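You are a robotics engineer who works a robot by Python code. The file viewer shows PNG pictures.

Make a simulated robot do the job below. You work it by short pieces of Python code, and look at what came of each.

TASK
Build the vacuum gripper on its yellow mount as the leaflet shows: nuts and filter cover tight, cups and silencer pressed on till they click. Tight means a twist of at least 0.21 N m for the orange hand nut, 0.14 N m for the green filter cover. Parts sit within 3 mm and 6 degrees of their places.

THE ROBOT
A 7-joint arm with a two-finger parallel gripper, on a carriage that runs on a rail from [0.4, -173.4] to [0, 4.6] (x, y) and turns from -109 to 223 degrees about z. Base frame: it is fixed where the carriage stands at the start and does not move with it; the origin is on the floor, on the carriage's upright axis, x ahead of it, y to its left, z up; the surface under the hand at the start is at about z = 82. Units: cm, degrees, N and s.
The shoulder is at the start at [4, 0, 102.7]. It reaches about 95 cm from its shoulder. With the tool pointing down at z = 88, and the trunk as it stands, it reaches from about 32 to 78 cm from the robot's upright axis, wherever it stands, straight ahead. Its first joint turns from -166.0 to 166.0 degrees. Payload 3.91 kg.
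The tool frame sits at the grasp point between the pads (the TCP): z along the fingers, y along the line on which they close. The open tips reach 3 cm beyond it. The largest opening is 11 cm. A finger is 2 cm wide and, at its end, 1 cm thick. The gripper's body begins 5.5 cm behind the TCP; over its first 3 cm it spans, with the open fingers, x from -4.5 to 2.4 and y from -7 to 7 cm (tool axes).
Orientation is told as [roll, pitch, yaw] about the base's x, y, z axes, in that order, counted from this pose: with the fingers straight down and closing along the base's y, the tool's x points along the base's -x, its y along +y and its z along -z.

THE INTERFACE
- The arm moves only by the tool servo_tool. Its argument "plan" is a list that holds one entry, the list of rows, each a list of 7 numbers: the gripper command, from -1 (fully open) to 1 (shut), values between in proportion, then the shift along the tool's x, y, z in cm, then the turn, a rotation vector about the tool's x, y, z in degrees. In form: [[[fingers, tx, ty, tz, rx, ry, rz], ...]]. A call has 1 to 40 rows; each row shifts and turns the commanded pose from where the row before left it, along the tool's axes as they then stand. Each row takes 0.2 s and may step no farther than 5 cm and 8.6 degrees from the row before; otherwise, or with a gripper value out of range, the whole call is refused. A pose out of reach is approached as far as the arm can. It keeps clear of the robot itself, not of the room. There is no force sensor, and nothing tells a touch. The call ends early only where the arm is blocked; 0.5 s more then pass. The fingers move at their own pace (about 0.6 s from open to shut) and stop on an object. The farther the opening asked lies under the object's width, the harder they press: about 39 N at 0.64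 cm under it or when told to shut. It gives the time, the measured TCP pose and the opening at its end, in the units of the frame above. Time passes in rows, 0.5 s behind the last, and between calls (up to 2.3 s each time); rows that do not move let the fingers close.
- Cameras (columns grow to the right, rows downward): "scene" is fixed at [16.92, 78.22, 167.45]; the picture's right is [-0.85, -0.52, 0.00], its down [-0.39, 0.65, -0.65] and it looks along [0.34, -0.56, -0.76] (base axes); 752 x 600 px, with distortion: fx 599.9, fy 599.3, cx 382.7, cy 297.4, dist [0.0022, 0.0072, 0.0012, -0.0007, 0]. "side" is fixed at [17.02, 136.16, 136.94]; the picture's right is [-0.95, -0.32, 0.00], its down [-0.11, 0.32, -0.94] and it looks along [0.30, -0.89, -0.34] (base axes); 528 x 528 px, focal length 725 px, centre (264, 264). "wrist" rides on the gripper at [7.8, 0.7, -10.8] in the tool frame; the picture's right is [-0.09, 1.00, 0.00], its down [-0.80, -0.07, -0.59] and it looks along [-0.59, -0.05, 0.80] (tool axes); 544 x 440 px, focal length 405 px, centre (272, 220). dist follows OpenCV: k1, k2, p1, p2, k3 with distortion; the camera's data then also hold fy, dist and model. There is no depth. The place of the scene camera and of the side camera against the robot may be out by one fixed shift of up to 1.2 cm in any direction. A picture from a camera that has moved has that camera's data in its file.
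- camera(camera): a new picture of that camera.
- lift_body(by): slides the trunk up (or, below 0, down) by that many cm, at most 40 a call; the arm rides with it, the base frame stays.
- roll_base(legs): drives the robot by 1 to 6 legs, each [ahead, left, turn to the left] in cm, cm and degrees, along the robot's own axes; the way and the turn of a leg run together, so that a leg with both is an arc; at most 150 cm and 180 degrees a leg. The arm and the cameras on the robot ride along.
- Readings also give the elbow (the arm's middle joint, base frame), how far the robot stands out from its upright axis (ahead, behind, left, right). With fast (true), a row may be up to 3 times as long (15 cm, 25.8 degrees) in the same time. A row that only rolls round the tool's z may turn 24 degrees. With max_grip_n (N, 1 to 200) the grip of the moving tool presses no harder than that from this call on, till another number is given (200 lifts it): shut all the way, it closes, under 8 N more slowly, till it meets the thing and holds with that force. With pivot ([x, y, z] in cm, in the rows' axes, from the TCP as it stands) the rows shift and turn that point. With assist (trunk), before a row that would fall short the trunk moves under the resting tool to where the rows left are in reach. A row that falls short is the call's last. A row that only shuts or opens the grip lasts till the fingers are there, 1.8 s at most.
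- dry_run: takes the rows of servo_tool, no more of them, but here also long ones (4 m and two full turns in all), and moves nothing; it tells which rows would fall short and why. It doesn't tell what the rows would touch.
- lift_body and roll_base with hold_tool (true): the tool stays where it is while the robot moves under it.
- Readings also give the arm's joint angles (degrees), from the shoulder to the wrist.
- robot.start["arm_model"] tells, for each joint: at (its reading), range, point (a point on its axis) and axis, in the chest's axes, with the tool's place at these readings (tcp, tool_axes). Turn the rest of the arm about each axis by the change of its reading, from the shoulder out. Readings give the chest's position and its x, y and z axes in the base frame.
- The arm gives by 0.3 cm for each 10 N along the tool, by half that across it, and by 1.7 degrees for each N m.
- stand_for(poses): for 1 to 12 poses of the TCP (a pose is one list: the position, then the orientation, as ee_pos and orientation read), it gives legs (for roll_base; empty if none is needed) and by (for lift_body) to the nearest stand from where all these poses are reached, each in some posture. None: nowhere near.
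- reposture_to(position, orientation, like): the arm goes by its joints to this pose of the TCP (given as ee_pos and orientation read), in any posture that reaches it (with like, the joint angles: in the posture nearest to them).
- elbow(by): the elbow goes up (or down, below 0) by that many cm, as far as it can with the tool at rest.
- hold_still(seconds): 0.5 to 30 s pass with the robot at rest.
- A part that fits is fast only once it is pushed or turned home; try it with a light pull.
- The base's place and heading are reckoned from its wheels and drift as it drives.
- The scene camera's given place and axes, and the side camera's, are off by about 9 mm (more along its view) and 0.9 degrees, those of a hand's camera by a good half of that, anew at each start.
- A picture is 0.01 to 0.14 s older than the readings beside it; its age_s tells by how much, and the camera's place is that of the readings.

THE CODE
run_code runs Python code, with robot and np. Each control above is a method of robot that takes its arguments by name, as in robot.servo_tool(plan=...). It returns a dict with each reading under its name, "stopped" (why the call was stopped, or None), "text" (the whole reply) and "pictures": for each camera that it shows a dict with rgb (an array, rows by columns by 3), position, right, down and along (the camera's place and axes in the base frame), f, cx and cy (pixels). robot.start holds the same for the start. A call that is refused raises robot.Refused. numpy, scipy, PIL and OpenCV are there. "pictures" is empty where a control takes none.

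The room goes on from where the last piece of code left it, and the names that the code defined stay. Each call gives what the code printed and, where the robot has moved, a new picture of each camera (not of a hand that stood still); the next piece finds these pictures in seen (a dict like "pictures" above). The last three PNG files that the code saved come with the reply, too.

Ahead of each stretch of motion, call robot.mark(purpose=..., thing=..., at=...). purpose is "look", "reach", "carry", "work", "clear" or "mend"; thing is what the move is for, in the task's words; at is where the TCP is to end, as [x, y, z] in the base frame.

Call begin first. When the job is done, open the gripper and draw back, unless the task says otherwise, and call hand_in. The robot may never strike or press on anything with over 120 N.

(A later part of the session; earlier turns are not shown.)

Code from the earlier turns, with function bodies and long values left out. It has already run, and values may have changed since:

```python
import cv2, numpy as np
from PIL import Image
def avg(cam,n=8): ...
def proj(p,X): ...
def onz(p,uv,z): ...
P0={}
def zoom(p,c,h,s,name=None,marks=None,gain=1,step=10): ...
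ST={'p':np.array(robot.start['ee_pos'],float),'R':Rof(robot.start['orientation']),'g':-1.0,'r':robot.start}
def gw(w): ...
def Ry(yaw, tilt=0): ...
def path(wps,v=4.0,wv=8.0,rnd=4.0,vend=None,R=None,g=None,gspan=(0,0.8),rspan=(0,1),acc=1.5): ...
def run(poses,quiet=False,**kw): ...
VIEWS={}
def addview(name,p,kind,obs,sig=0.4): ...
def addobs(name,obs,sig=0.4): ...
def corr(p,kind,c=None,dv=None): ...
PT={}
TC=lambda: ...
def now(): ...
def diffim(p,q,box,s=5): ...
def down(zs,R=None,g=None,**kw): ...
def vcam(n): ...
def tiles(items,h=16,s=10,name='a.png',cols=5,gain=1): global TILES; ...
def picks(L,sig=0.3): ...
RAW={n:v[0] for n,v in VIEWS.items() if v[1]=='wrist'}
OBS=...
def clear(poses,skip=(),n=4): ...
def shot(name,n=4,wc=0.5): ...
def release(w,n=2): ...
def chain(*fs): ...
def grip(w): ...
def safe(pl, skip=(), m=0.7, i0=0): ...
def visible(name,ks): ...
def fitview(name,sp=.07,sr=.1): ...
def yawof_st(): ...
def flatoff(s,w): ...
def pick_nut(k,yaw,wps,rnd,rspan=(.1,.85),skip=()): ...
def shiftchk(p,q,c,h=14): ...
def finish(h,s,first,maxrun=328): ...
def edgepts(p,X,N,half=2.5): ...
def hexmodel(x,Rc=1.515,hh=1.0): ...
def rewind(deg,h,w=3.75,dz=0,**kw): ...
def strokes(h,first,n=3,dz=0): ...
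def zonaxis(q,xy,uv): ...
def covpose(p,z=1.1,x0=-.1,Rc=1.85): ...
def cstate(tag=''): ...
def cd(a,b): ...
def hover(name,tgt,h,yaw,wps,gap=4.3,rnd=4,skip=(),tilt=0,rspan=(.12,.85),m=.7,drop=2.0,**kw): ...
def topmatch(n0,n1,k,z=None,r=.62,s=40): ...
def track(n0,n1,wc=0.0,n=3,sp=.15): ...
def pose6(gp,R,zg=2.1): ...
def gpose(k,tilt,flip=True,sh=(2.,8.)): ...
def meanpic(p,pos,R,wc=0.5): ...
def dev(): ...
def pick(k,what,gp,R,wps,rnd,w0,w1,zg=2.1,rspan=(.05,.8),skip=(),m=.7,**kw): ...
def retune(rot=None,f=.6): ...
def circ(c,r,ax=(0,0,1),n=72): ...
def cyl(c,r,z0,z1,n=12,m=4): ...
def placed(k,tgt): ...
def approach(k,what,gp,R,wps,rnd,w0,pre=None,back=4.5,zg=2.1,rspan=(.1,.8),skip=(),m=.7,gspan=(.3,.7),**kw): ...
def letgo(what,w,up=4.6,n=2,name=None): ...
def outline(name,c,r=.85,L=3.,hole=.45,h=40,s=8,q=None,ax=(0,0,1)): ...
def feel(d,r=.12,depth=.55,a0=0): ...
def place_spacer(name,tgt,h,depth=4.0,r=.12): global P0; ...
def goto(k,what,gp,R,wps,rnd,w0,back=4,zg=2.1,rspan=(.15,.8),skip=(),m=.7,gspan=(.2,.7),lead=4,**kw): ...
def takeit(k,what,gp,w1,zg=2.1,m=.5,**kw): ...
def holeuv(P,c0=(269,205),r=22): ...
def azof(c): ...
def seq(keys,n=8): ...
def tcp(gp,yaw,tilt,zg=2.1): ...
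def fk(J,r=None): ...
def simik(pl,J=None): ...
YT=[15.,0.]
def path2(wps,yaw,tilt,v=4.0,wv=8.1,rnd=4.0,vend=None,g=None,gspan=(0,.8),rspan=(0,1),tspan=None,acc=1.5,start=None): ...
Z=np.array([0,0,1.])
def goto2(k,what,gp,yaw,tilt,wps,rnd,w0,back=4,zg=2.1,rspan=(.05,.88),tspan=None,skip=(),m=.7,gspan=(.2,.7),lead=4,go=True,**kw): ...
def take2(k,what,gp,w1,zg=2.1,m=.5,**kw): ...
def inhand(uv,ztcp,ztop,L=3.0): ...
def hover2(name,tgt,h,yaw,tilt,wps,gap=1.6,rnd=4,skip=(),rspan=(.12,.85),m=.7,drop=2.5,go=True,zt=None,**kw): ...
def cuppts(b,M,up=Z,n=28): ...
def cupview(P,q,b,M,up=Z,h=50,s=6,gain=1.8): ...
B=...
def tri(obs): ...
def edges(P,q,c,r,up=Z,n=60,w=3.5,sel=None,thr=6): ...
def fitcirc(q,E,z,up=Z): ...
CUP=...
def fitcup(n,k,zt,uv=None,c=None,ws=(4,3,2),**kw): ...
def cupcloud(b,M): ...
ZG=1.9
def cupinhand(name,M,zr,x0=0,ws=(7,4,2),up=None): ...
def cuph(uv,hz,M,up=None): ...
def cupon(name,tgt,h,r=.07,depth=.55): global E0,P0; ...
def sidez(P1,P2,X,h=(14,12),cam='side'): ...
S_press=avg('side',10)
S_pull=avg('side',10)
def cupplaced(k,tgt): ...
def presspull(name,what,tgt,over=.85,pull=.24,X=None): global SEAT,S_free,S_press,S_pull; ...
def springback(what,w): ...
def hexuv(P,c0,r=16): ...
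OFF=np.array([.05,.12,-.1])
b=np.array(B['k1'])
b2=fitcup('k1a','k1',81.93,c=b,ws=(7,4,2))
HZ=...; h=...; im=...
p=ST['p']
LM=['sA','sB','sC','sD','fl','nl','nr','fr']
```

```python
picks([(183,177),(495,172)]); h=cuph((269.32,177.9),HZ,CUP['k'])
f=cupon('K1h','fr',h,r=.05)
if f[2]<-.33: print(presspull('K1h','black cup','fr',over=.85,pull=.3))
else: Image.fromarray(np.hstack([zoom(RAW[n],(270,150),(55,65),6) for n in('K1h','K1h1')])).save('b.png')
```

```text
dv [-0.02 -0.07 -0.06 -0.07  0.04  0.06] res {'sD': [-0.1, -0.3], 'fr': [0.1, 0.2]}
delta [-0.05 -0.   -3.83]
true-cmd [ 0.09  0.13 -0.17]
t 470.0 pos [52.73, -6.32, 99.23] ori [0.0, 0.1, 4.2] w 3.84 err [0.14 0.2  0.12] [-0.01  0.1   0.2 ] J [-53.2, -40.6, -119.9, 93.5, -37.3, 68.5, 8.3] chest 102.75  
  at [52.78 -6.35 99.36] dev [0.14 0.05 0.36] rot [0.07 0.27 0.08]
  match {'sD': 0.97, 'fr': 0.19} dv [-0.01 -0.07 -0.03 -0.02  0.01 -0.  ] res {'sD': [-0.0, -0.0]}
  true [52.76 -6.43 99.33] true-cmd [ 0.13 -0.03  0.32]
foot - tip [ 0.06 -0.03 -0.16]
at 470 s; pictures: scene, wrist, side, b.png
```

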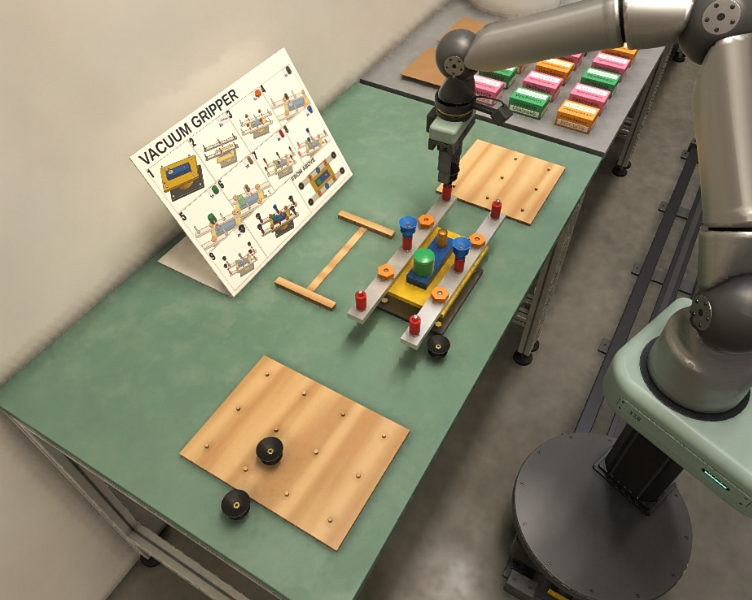

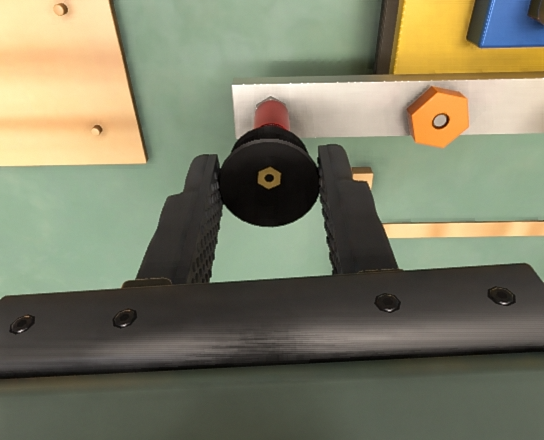

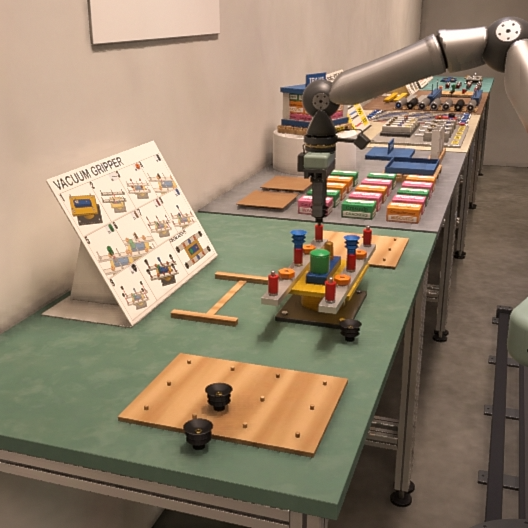

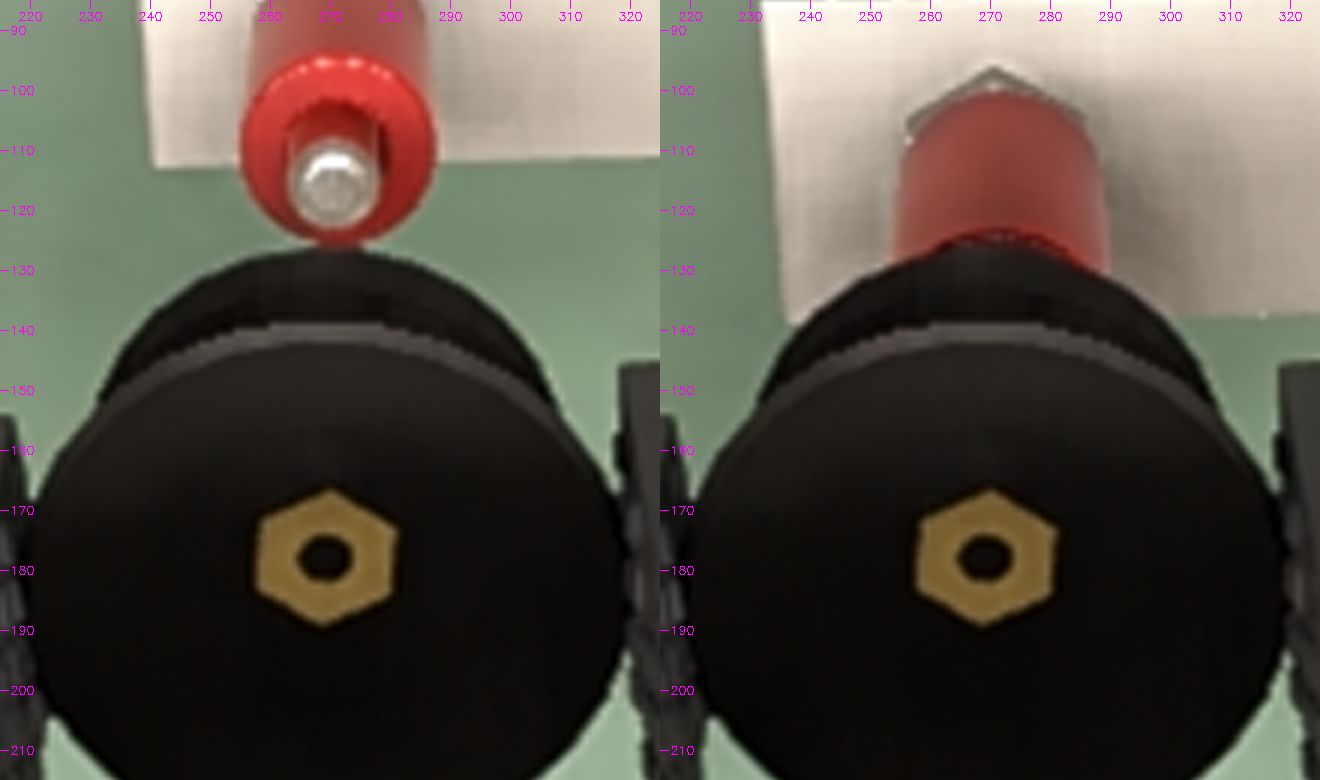

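```python
S0=avg('side',10); robot.mark(purpose='mend',thing='black cup',at=[float(P0[0]-.05),float(P0[1]+.04),float(P0[2]-.55)])
R=ST['R']; c=P0+[-.05,.04,0]
run([(c+[dx,dy,z],R,1) for dx,dy,z in[(0,0,-.25),(-.08,.05,-.2),(-.11,-.03,-.22),(-.02,-.08,-.24),(.05,.02,-.26),(-.02,.08,-.28),(-.02,0,-.42),(0,0,-.55)]])
P0=c; dev(); S1=avg('side',10); print('hand moved',sidez(S0,S1,ST['p']+Z*9)); a,b_=track('K1h','K1h1'); print(a+b_@h-PT['fr'])
uv=proj(corr(S0,'side'),PT['fr'])[0]; Image.fromarray(np.hstack([zoom(P,uv-[0,6],(18,26),13,gain=1.5) for P in(S0,S1)])).save('a.png')
```

```text
t 471.8 pos [52.54, -6.32, 99.09] ori [-0.1, 0.0, 4.2] w 3.84 err [ 0.    0.16 -0.02] [-0.1  -0.01  0.2 ] J [-52.9, -40.5, -119.9, 94.4, -37.6, 67.6, 8.6] chest 102.74  
  at [52.63 -6.41 99.06] dev [ 0.04 -0.05  0.05] rot [ 0.04 -0.    0.15]
hand moved (-0.433, array([0.56, 2.11, 1.  ]))
  match {'sD': 0.98, 'fr': 0.21} dv [-0.03 -0.01 -0.02 -0.    0.01  0.  ] res {'sD': [-0.0, -0.0]}
  true [52.6  -6.42 99.04] true-cmd [ 0.01 -0.06  0.03]
[-0.08 -0.02 -0.44]
at 472 s; pictures: scene, wrist, side, a.png
```

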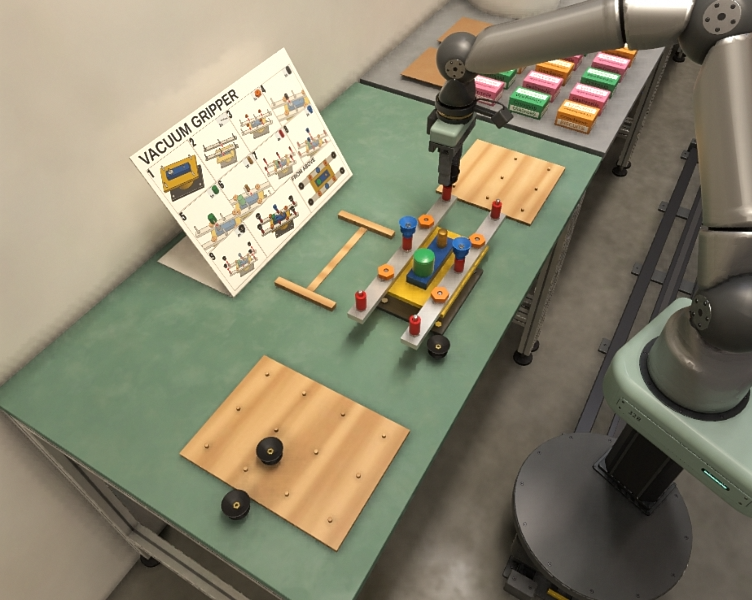

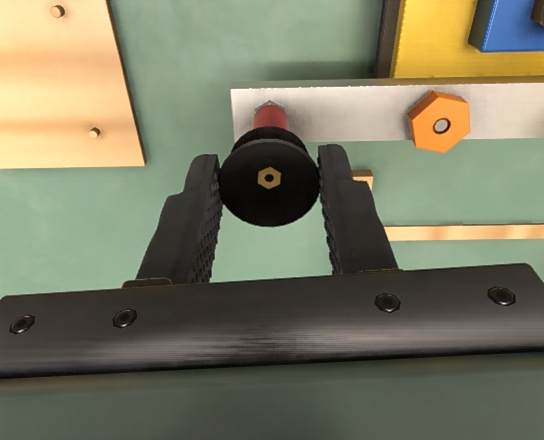

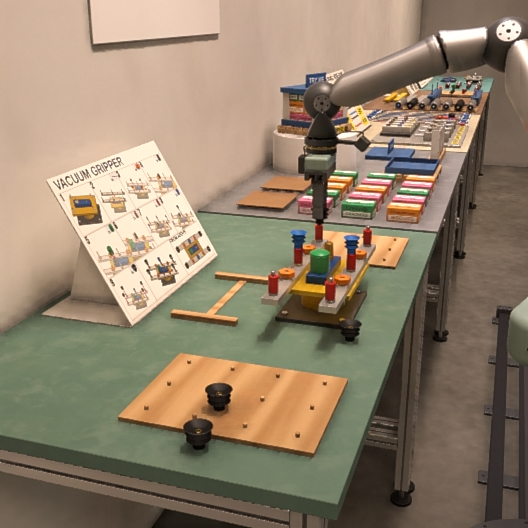

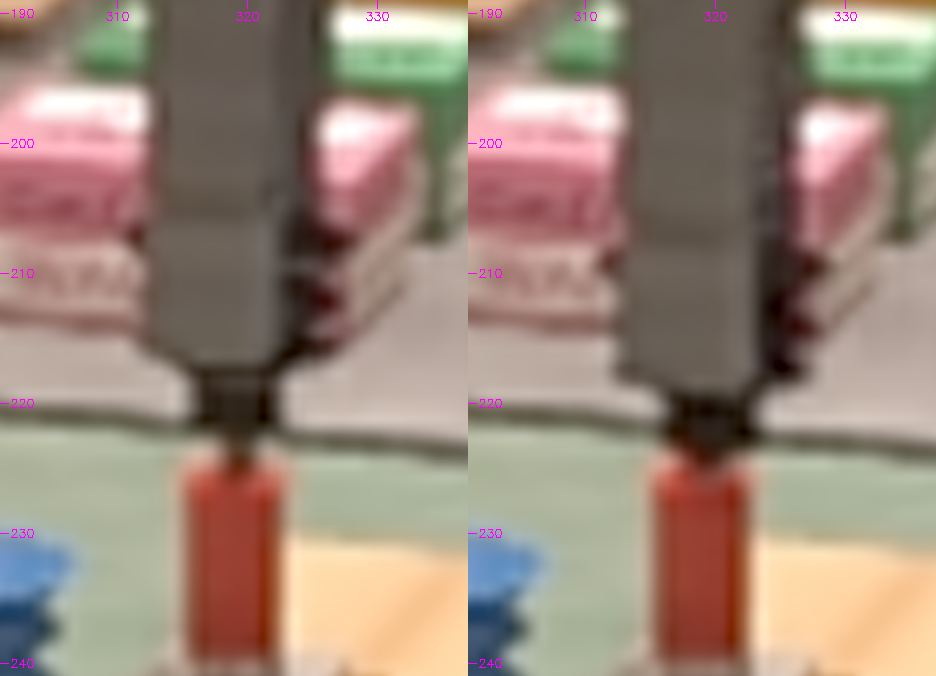

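```python
ok=presspull('K1h','black cup','fr',over=.95,pull=.28); print(ok)
if ok: springback('black cup',5.7); dev()
```

```text
t 472.9 pos [52.63, -6.43, 98.42] ori [0.0, -0.1, 4.2] w 3.87 err [0.09 0.05 0.56] [ 0.01 -0.1   0.2 ] J [-53.2, -41.1, -120.1, 94.4, -38.0, 67.2, 8.8] chest 102.72  
  at [52.83 -6.3  98.56] dev [0.25 0.06 0.8 ] rot [0.24 0.02 0.05]
hand sank -0.363 [-0.1   1.77  0.97] seat -0.91 press about 29 N
t 474.2 pos [52.74, -6.34, 98.94] ori [-0.1, 0.0, 4.2] w 3.87 err [ 0.2   0.14 -0.09] [-0.1  -0.01  0.2 ] J [-53.0, -40.7, -119.8, 94.1, -37.7, 67.8, 8.6] chest 102.69  
  at [52.74 -6.33 98.99] dev [0.15 0.03 0.07] rot [-0.01  0.06  0.2 ]
hand rose 0.423 [-0.32 -2.06  1.03] FREE
False
at 474 s; pictures: scene, wrist, side, b.png, a.png
```

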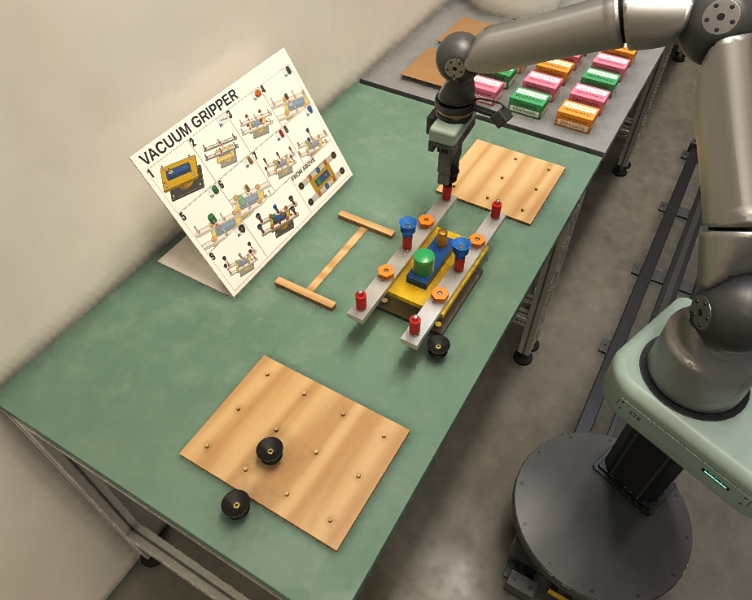

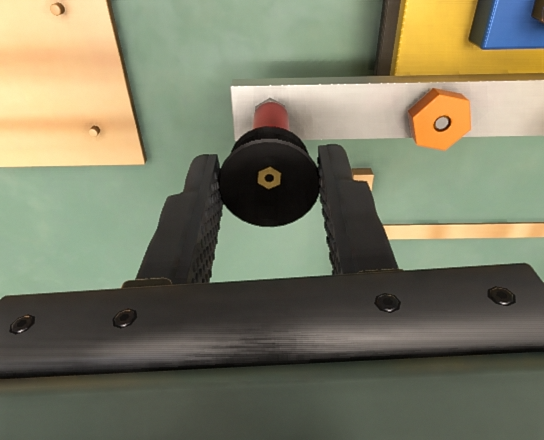

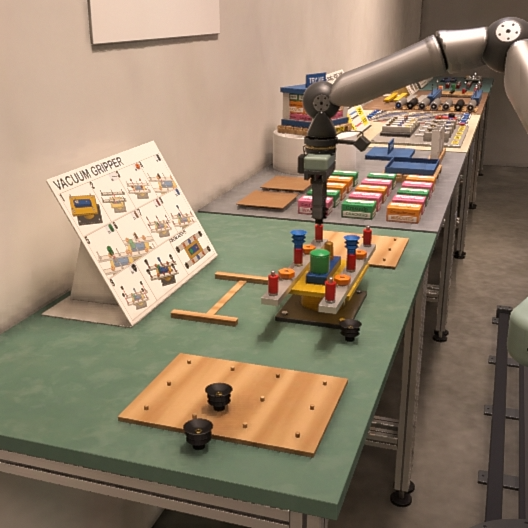

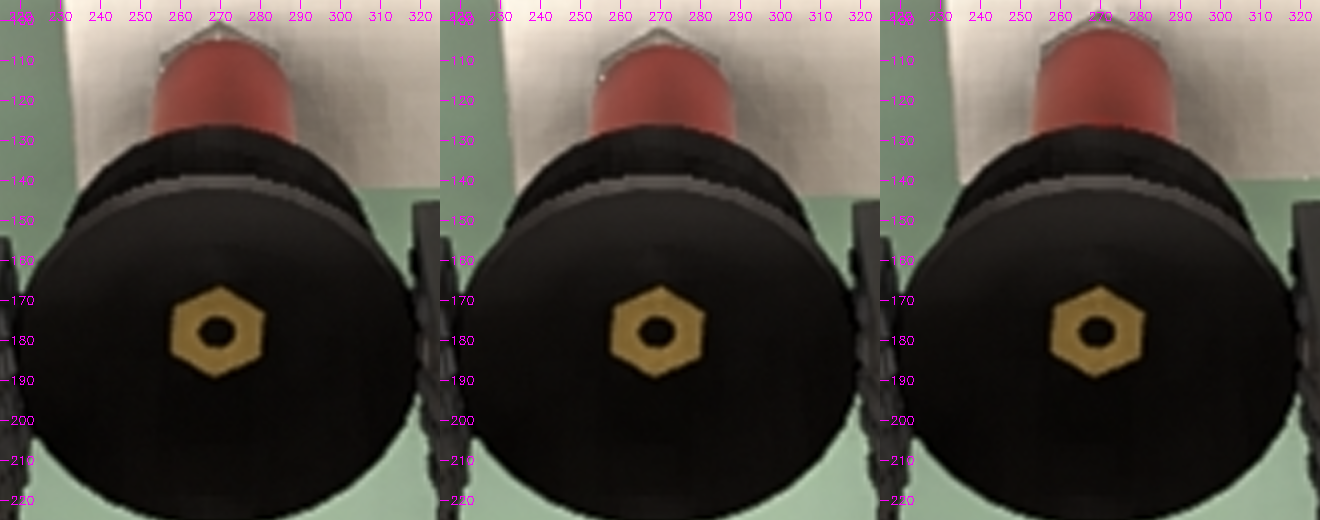

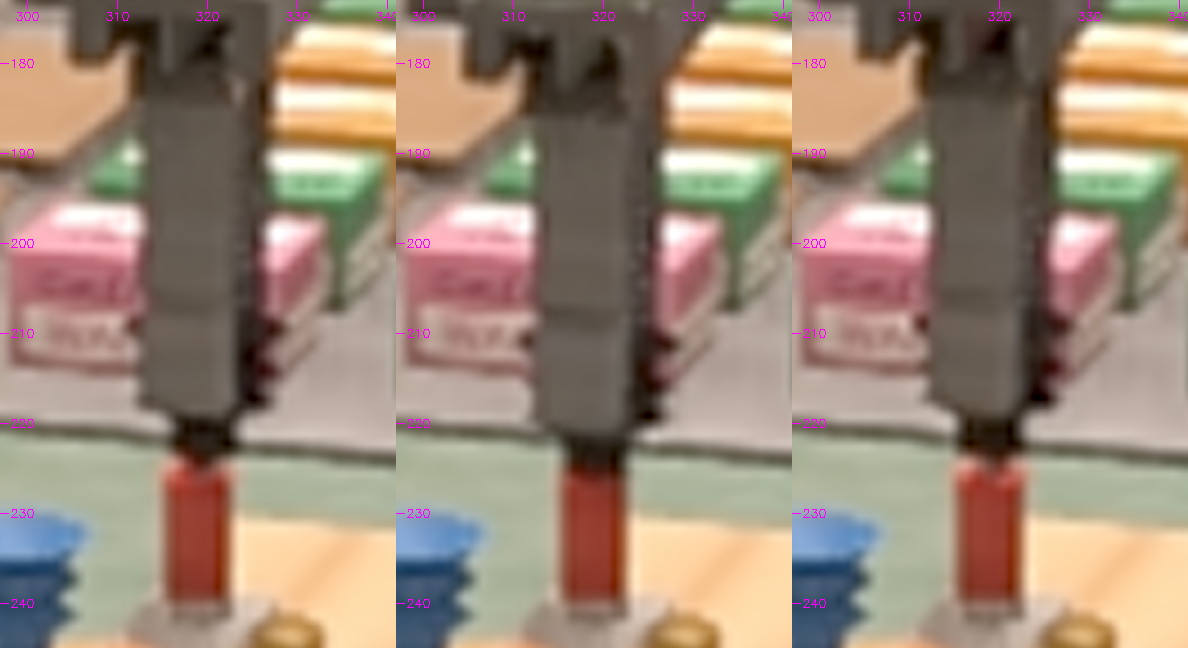

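```python
S_seat=S_press; SEAT0=ST['p'][2]-.423
robot.mark(purpose='mend',thing='black cup',at=[float(P0[0]),float(P0[1]),float(SEAT0)])
R=ST['R']; c=P0+[-.03,0,0]
run([(c+[dx,dy,z],R,1) for dx,dy,z in[(0,0,-.2),(0,0,.2),(0,0,.42),(0,0,.3),(0,0,0),(0,0,-.2),(-.07,.04,-.27),(-.05,-.06,-.3),(.04,-.03,-.32),(.02,.05,-.35),(0,0,-.5),(0,0,-.62)]])
dev(); S1=avg('side',10); gap=sidez(S_seat,S1,ST['p']+Z*9); print('above seat',gap)
def presspull2(what,tgt,seat,over=.68,pull=.13,X=None):
    global S_press,S_pull
    z0=ST['p'][2]; X=(ST['p']-ST['R'][:,2]*9) if X is None else X; Sf=avg('side',10)
    robot.mark(purpose='work',thing=what,at=[float(ST['p'][0]),float(ST['p'][1]),float(seat)])
    down(list(np.linspace(z0,seat-over,5)[1:])+[seat-over]); S_press=avg('side',10); print('hand sank',sidez(Sf,S_press,X),'expected',round(seat-z0,2))
    down([seat-.38,seat-.15,seat,seat+pull*.6,seat+pull,seat+pull]); dev(); S_pull=avg('side',10)
    rise,x=sidez(S_press,S_pull,X); print('hand rose',rise,x,'HOLDS' if rise<.05 else 'FREE')
    uv=proj(corr(S_press,'side'),PT[tgt])[0]; Image.fromarray(np.hstack([zoom(P,uv-[0,12],(22,36),9,gain=1.5) for P in(Sf,S_press,S_pull)])).save('a.png')
    return rise<.05
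if gap[0]<.62: ok=presspull2('black cup','fr',SEAT0); print(ok)
```

```text
t 476.8 pos [52.62, -6.37, 98.92] ori [-0.1, -0.1, 4.2] w 3.87 err [ 0.11  0.11 -0.12] [-0.09 -0.11  0.2 ] J [-53.2, -40.2, -120.5, 94.3, -37.0, 67.3, 8.1] chest 102.63  
  at [52.55 -6.37 98.94] dev [-0.01 -0.01  0.  ] rot [ 0.11 -0.01  0.2 ]
above seat (0.352, array([ 0.11, -1.71,  1.02]))
t 477.9 pos [52.78, -6.47, 98.33] ori [0.1, -0.4, 4.2] w 3.87 err [0.27 0.01 0.41] [ 0.13 -0.39  0.2 ] J [-53.2, -40.5, -120.6, 94.7, -37.4, 66.5, 8.4] chest 102.66  
hand sank (-0.356, array([0.09, 1.73, 0.98])) expected -0.44
t 479.2 pos [52.79, -6.48, 98.33] ori [0.2, -0.3, 4.0] w 3.87 err [ 0.28 -0.   -0.4 ] [ 0.22 -0.29  0.  ] J [-53.1, -40.4, -120.5, 94.7, -37.3, 66.7, 8.4] chest 102.63  
  at [52.72 -6.31 98.45] dev [ 0.16  0.05 -0.18] rot [ 0.11 -0.22  0.07]
hand rose 0.005 [-0.15 -0.03  1.  ] HOLDS
True
at 479 s; pictures: scene, wrist, side, a.png
```

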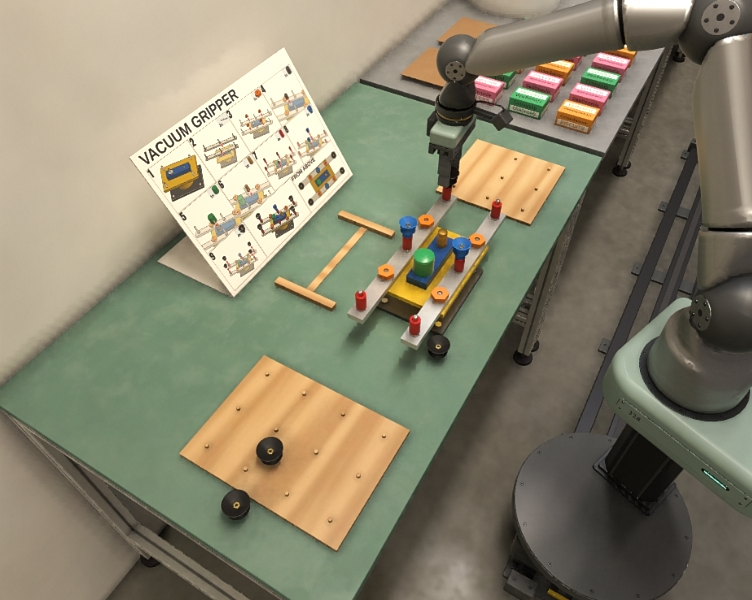

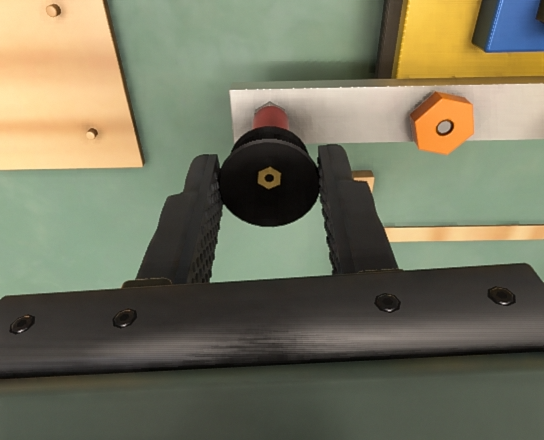

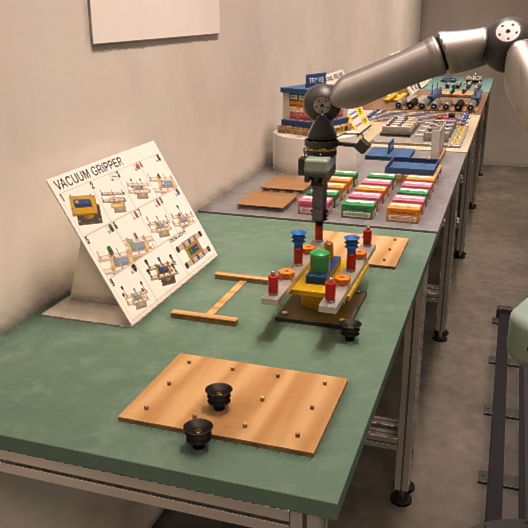

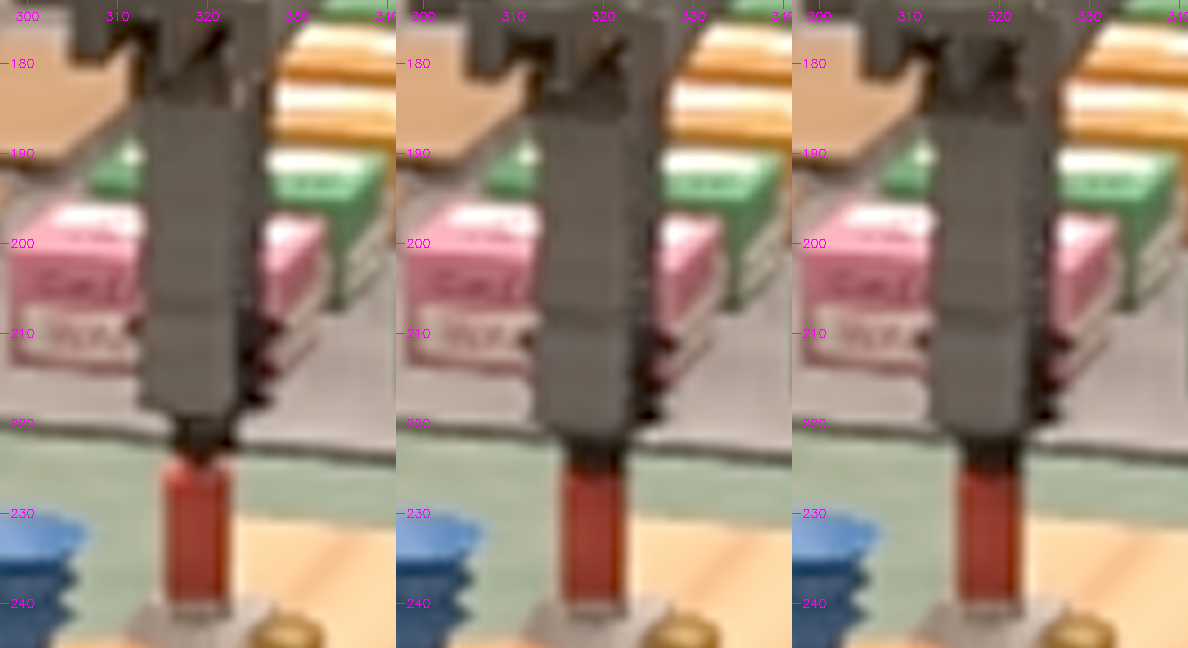

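```python
springback('black cup',5.7); dev(); P=avg('side',10); print(sidez(S_pull,P,ST['p']+Z*14,h=(9,8)),sidez(S_pull,P,ST['p']+Z*20,h=(10,8)))
```

```text
t 479.8 pos [52.5, -6.42, 98.5] ori [-0.1, 0.2, 4.1] w 5.65 err [-0.01  0.06 -0.23] [-0.11  0.19  0.1 ] J [-53.4, -40.5, -120.7, 94.5, -37.4, 67.2, 8.4] chest 102.63  
sprang back -0.018 [0.08 0.09 1.01] pull was about -1 N
  at [52.65 -6.34 98.65] dev [0.1  0.02 0.01] rot [-0.08  0.25  0.11]
(0.008, array([-0.98, -0.04,  0.97])) (-0.04, array([-0.39,  0.2 ,  0.99]))
at 480 s; pictures: scene, wrist, side
```

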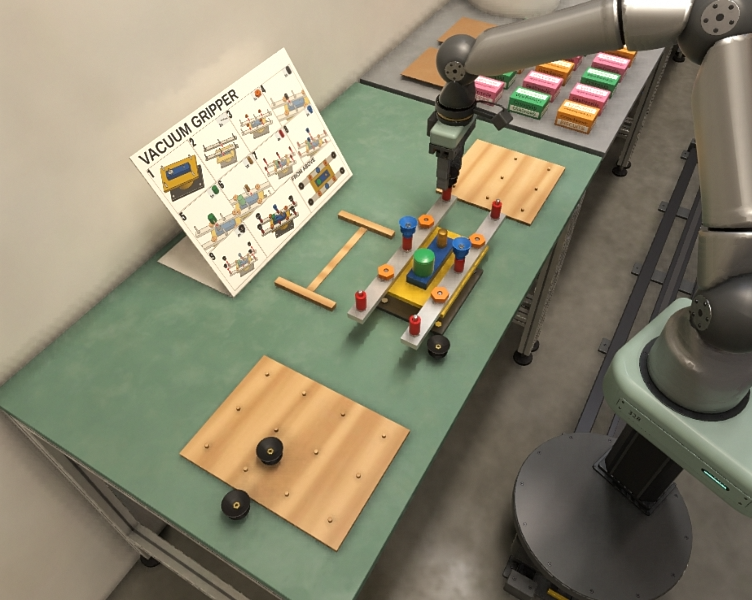

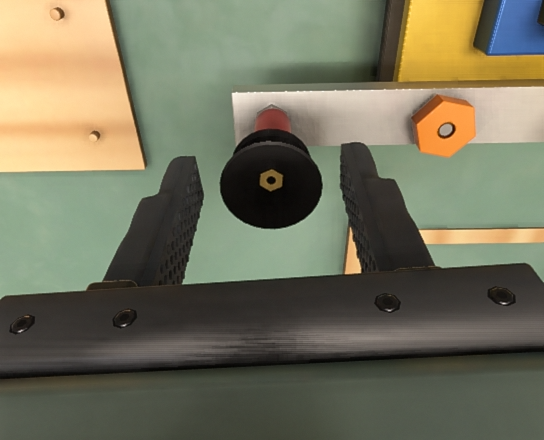

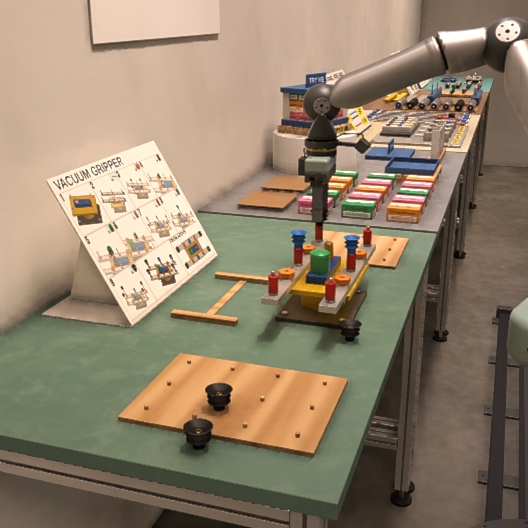

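```python
def slidepull(what,tgt,w,regrip=False,n=3,up=.55):
    p=ST['p'].copy(); R=ST['R']; robot.mark(purpose='work',thing=what,at=[float(v) for v in p+Z*up]); X=p-R[:,2]*14
    if regrip: run([(p,R,gw(w+.25)),(p,R,1)],max_grip_n=n)
    S0=avg('side',10); W0=avg('wrist',4)
    run([(p+Z*z,R,1) for z in (up*.4,up*.8,up)],max_grip_n=n); S1=avg('side',10); W1=avg('wrist',4)
    a,b=hexuv(W0,(269,177),22),hexuv(W1,(269,173),22); print('hand rose',sidez(S0,S1,X,h=(9,8)),'brass centre in the hand picture',a,b)
    uv=proj(corr(S0,'side'),PT[tgt])[0]; Image.fromarray(np.hstack([zoom(P,uv-[0,10],(20,30),11,gain=1.5) for P in(S0,S1)])).save('a.png')
    Image.fromarray(diffim(W0,W1,((270,160),(60,70)),5)).save('b.png'); return a[1]-b[1]
print(slidepull('black cup','fr',4.0,regrip=True))
```

```text
t 482.1 pos [52.41, -6.41, 98.55] ori [0.0, 0.3, 4.1] w 3.94 err [-0.1   0.07 -0.18] [-0.02  0.3   0.1 ] J [-53.4, -40.5, -120.7, 94.4, -37.3, 67.3, 8.4] chest 102.64  
t 483.1 pos [52.54, -6.39, 98.95] ori [-0.1, 0.3, 4.1] w 3.98 err [ 0.03  0.09 -0.33] [-0.12  0.29  0.1 ] J [-53.3, -40.2, -120.4, 94.1, -37.1, 67.8, 8.3] chest 102.63  
hand rose (0.558, array([ 0.2 , -2.77,  1.  ])) brass centre in the hand picture [269.71 179.92] [269.62 173.2 ]
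6.725504615037181
at 483 s; pictures: scene, wrist, side, a.png, b.png
```

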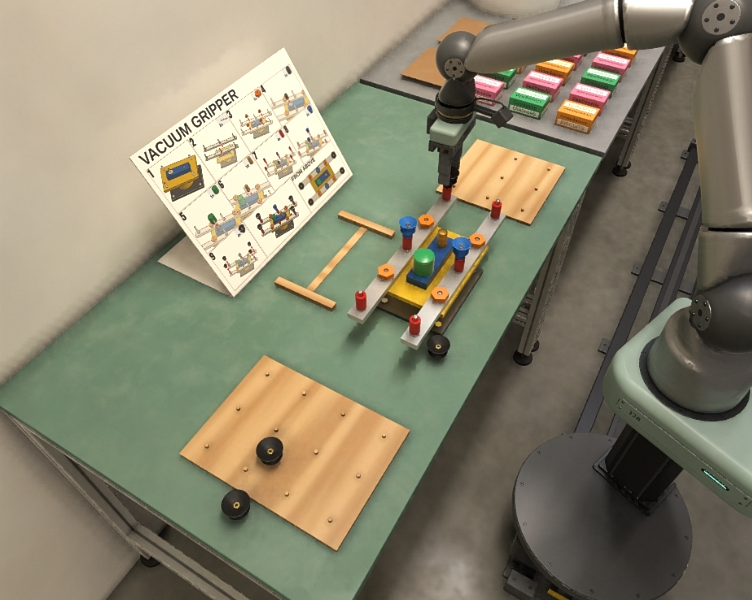

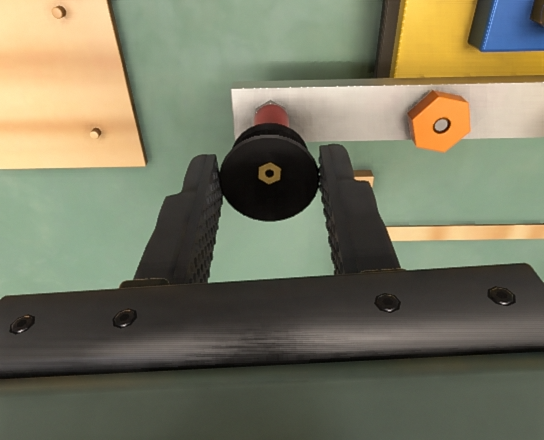

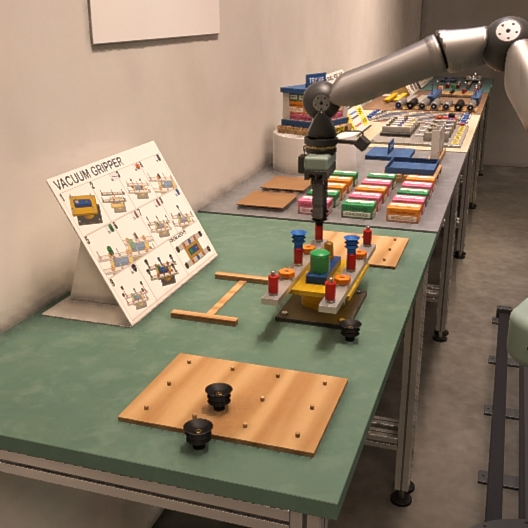

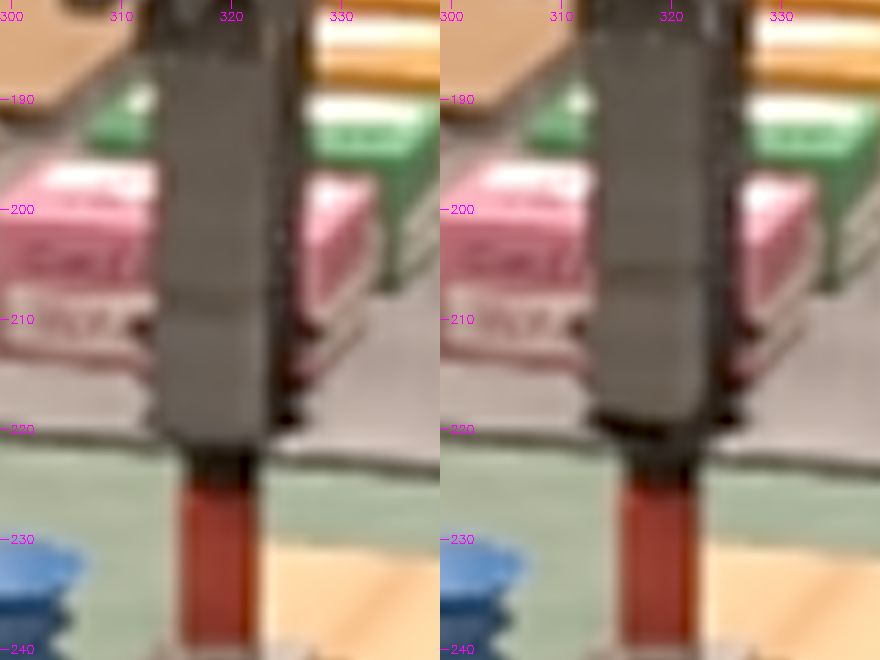

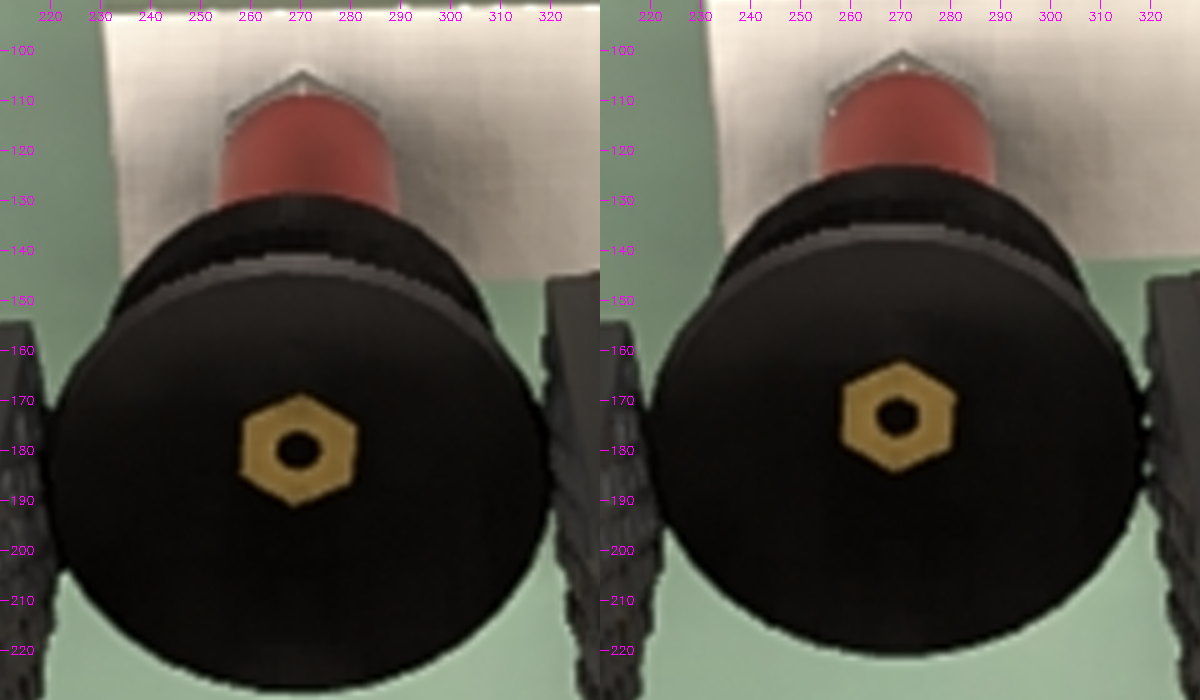

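```python
cupplaced('k1','fr')
q=vcam('R1j'); print('base plate corner',onz(q,(391,199),82.7),onz(q,(391,199),83.0))
b=np.array(B['k2']); gp=b+Z*3.05
for tl in (15,20,25):
    for yw in (-8,0,8):
        R=Ry(yw,tl); T=gp-R@[0,0,ZG]; print(tl,yw,clear([(T-R[:,2]*s,R,gw(5.5)) for s in (0,1,2,4,6,8,10)],['k2'],4))
Image.fromarray(zoom(RAW['R1j'],(390,215),(90,70),6,gain=1.8,step=20)).save('a.png')
```

```text
base plate corner [40.67 18.53 82.7 ] [40.64 18.65 83.  ]
15 -8 [('barN', (0.64, 2)), ('plate', (1.1, 3)), ('NL', (1.14, 4)), ('n3', (2.06, 4))]
15 0 [('plate', (0.69, 1)), ('NL', (1.04, 5)), ('barN', (1.21, 2)), ('n3', (1.59, 4))]
15 8 [('plate', (0.16, 3)), ('barN', (0.66, 3)), ('NL', (0.85, 5)), ('n3', (1.11, 3))]
20 -8 [('barN', (0.94, 2)), ('plate', (1.3, 3)), ('NL', (1.47, 5)), ('n3', (2.6, 3))]
20 0 [('plate', (0.9, 1)), ('NL', (1.43, 5)), ('barN', (1.5, 0)), ('n3', (2.02, 3))]
20 8 [('plate', (0.36, 3)), ('barN', (0.96, 3)), ('n3', (1.47, 3)), ('NL', (1.48, 5))]
25 -8 [('barN', (1.23, 2)), ('plate', (1.48, 3)), ('NL', (1.91, 5)), ('n3', (2.94, 3))]
25 0 [('plate', (1.09, 3)), ('barN', (1.76, 2)), ('NL', (1.99, 5)), ('n3', (2.37, 3))]
25 8 [('plate', (0.55, 3)), ('barN', (1.24, 3)), ('n3', (1.8, 3)), ('NL', (2.13, 5))]
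at 483 s; pictures: a.png
```

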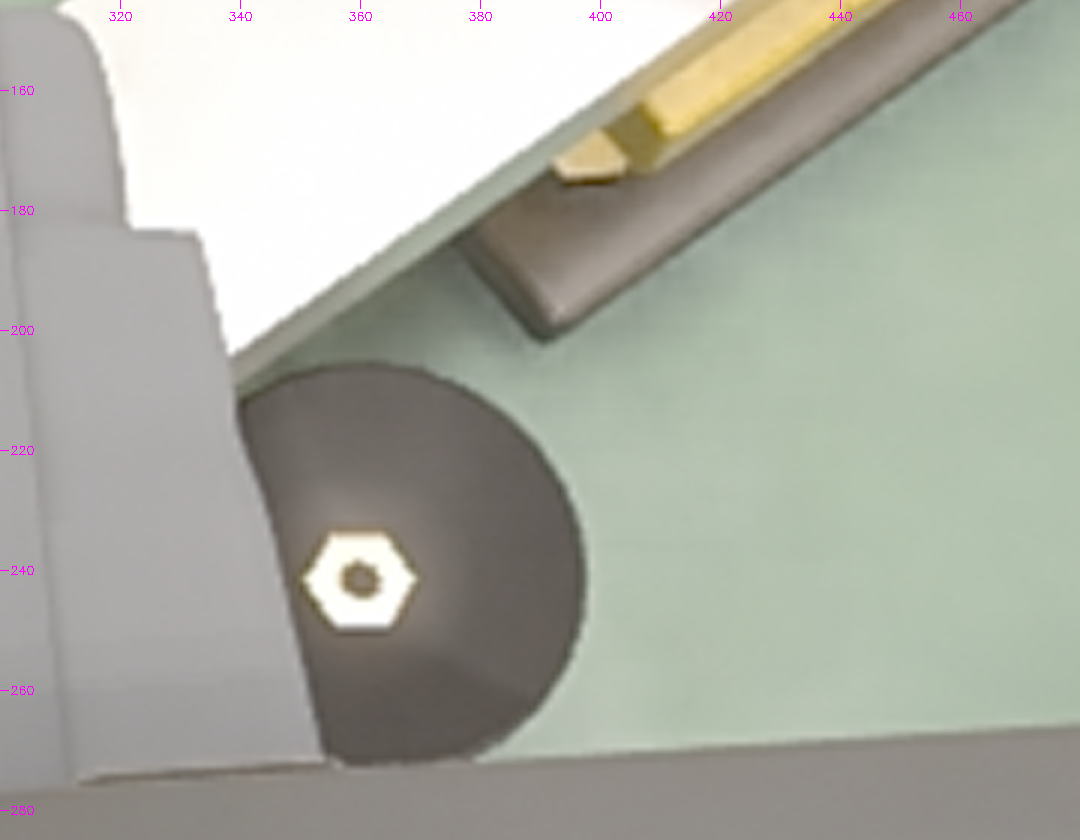

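```python
OBS['base']=np.array([[x,y,82.85] for x in np.linspace(40.65,54.4,15) for y in (18.6,17.6,16.6)]+[[42.1,17.1,83.35]])
def goto3(k,what,gp,yaw,tilt,wps,rnd,w0,u=Z,back=3.5,lead=4,zg=ZG,rspan=(.15,.8),tspan=None,skip=(),m=.7,gspan=(.2,.7),pre=None,go=True,**kw):
    R=Ry(yaw,tilt); T=np.array(gp)-R@[0.02,-.03,zg]-OFF; u=np.array(u,float)/np.linalg.norm(u); B_=T+u*back
    pl=path2(list(wps)+[B_+u*lead,B_],yaw,tilt,g=gw(w0),gspan=gspan,rspan=rspan,tspan=tspan,rnd=list(np.broadcast_to(rnd,len(wps)))+[4],vend=.6)
    safe(pl,list(skip),m)
    if not go: return pl
    robot.mark(purpose='reach',thing=what,at=[float(v) for v in T]); run(pl,**kw); YT[:]=[yaw,tilt]; print('  elbow',ST['r']['elbow']); dev(); addview(k+'a',shot(k+'a'),'wrist',{})
def take3(k,what,gp,w1,u=Z,zg=ZG,m=.5,**kw):
    R=ST['R']; T=np.array(gp)-R@[0.02,-.03,zg]-OFF; u=np.array(u,float)/np.linalg.norm(u)
    pl=chain(lambda:path([T+u*1.5,T+u*.4],v=2.,vend=.7,rnd=1)+[(T,R,ST['g'])],lambda:grip(w1))
    safe(pl,[k],m); run(pl,**kw); print('  elbow',ST['r']['elbow']); dev(); addview(k+'g',shot(k+'g'),'wrist',{})
p=ST['p'].copy(); robot.mark(purpose='clear',thing='black cup',at=[float(v) for v in p+Z*3])
run(chain(lambda:release(5.5,1),lambda:path([p+Z*3],v=2.5,vend=1.2)),max_grip_n=200)
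OFF=np.array([.05,.1,-.12]); p=ST['p']; U=np.array([-.6,0,.8])
goto3('k2','black cup',gp,-3,22,[p+[-3,4,1.8],[35,19.5,103.5]],[3,7],5.5,u=U,lead=4.5,rspan=(.25,.75),m=1.2)
b2=fitcup('k2a','k2',81.93,c=b,ws=(6,3,2))
Image.fromarray(cupview(RAW['k2a'],vcam('k2a'),b2,CUP['k'],h=64,s=6)).save('a.png')
```

```text
t 484.6 pos [52.49, -6.49, 102.13] ori [0.0, 0.3, 4.1] w 5.44 err [-0.02 -0.01 -0.15] [-0.02  0.3   0.1 ] J [-52.3, -38.5, -118.6, 91.7, -35.3, 71.4, 6.8] chest 102.63  
14 rows [('plate', (2.01, 1)), ('k2', (2.22, 0)), ('barN', (2.31, 0)), ('Cfr', (3.12, 1))] every row is in reach
t 488.0 pos [36.61, 22.15, 89.39] ori [-0.1, -22.0, -2.7] w 5.44 err [-0.07  0.01 -0.28] [-0.09  0.    0.26] J [9.0, 14.9, -37.1, 141.3, -13.3, 7.6, 42.5] chest 102.64  
  elbow [9.59, 18.5, 138.63]
  at [36.76 22.15 89.57] dev [ 0.03 -0.08  0.02] rot [-0.01  0.06  0.31]
k2 k2a [39.61 22.26  1.99] 0.014 58
at 488 s; pictures: scene, wrist, side, a.png
```

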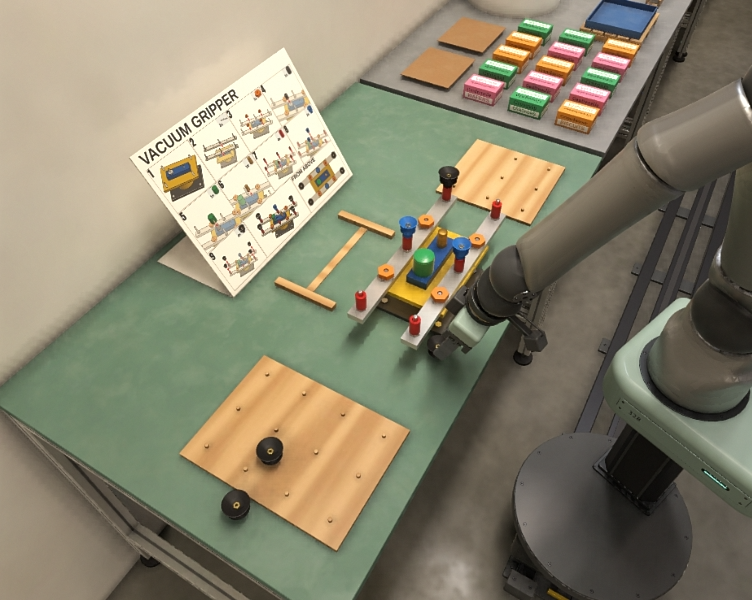

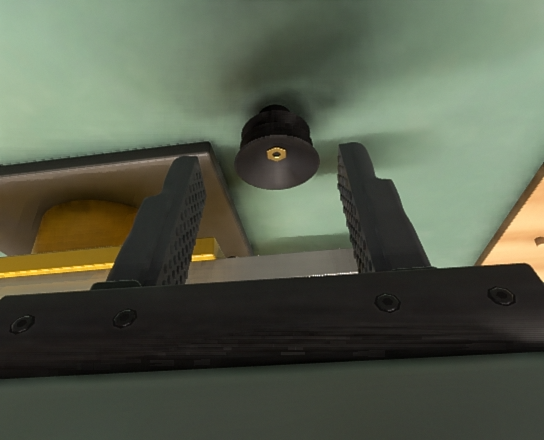

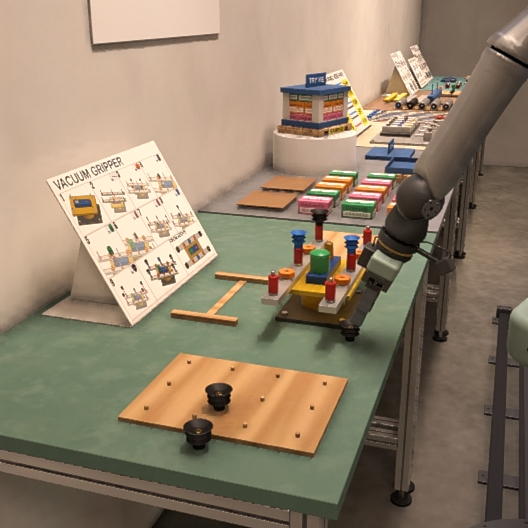

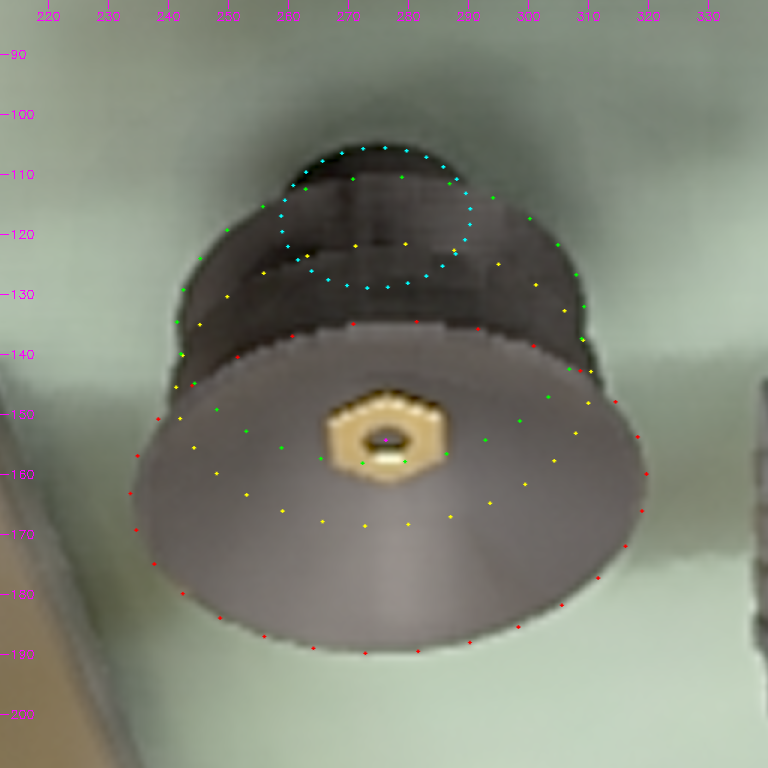

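```python
OFF=np.array([.03,.03,-.17])
take3('k2','black cup',np.array([39.55,22.24,84.98]),4.3,u=U,m=.7)
up=ST['R'].T@Z; uv=hexuv(RAW['k2g'],(270,177),20); HZ=.5*(ST['r']['ee_pos'][2]+now()[0][2])-81.93; h=cuph(uv,HZ,CUP['k'],up); print(uv,HZ,h)
Image.fromarray(cupview(RAW['k2g'],TC(),h,CUP['k'],up=up,h=64,s=7)).save('a.png')
```

```text
6 rows [('plate', (1.05, 3)), ('barN', (1.32, 2)), ('base', (1.53, 1)), ('NL', (1.64, 5))] every row is in reach
t 490.3 pos [38.91, 22.52, 86.82] ori [-0.1, -22.0, -2.7] w 3.6 err [ 0.08  0.24 -0.1 ] [-0.09  0.    0.26] J [18.7, 20.9, -28.6, 138.5, -10.7, 3.6, 39.7] chest 102.63  
  elbow [12.99, 20.34, 137.02]
  at [38.88 22.43 86.77] dev [0.02 0.12 0.02] rot [0.05 0.1  0.36]
[268.77 173.02] 4.864630033949624 [ 1.14 -0.03  4.78]
at 490 s; pictures: scene, wrist, side, a.png
```

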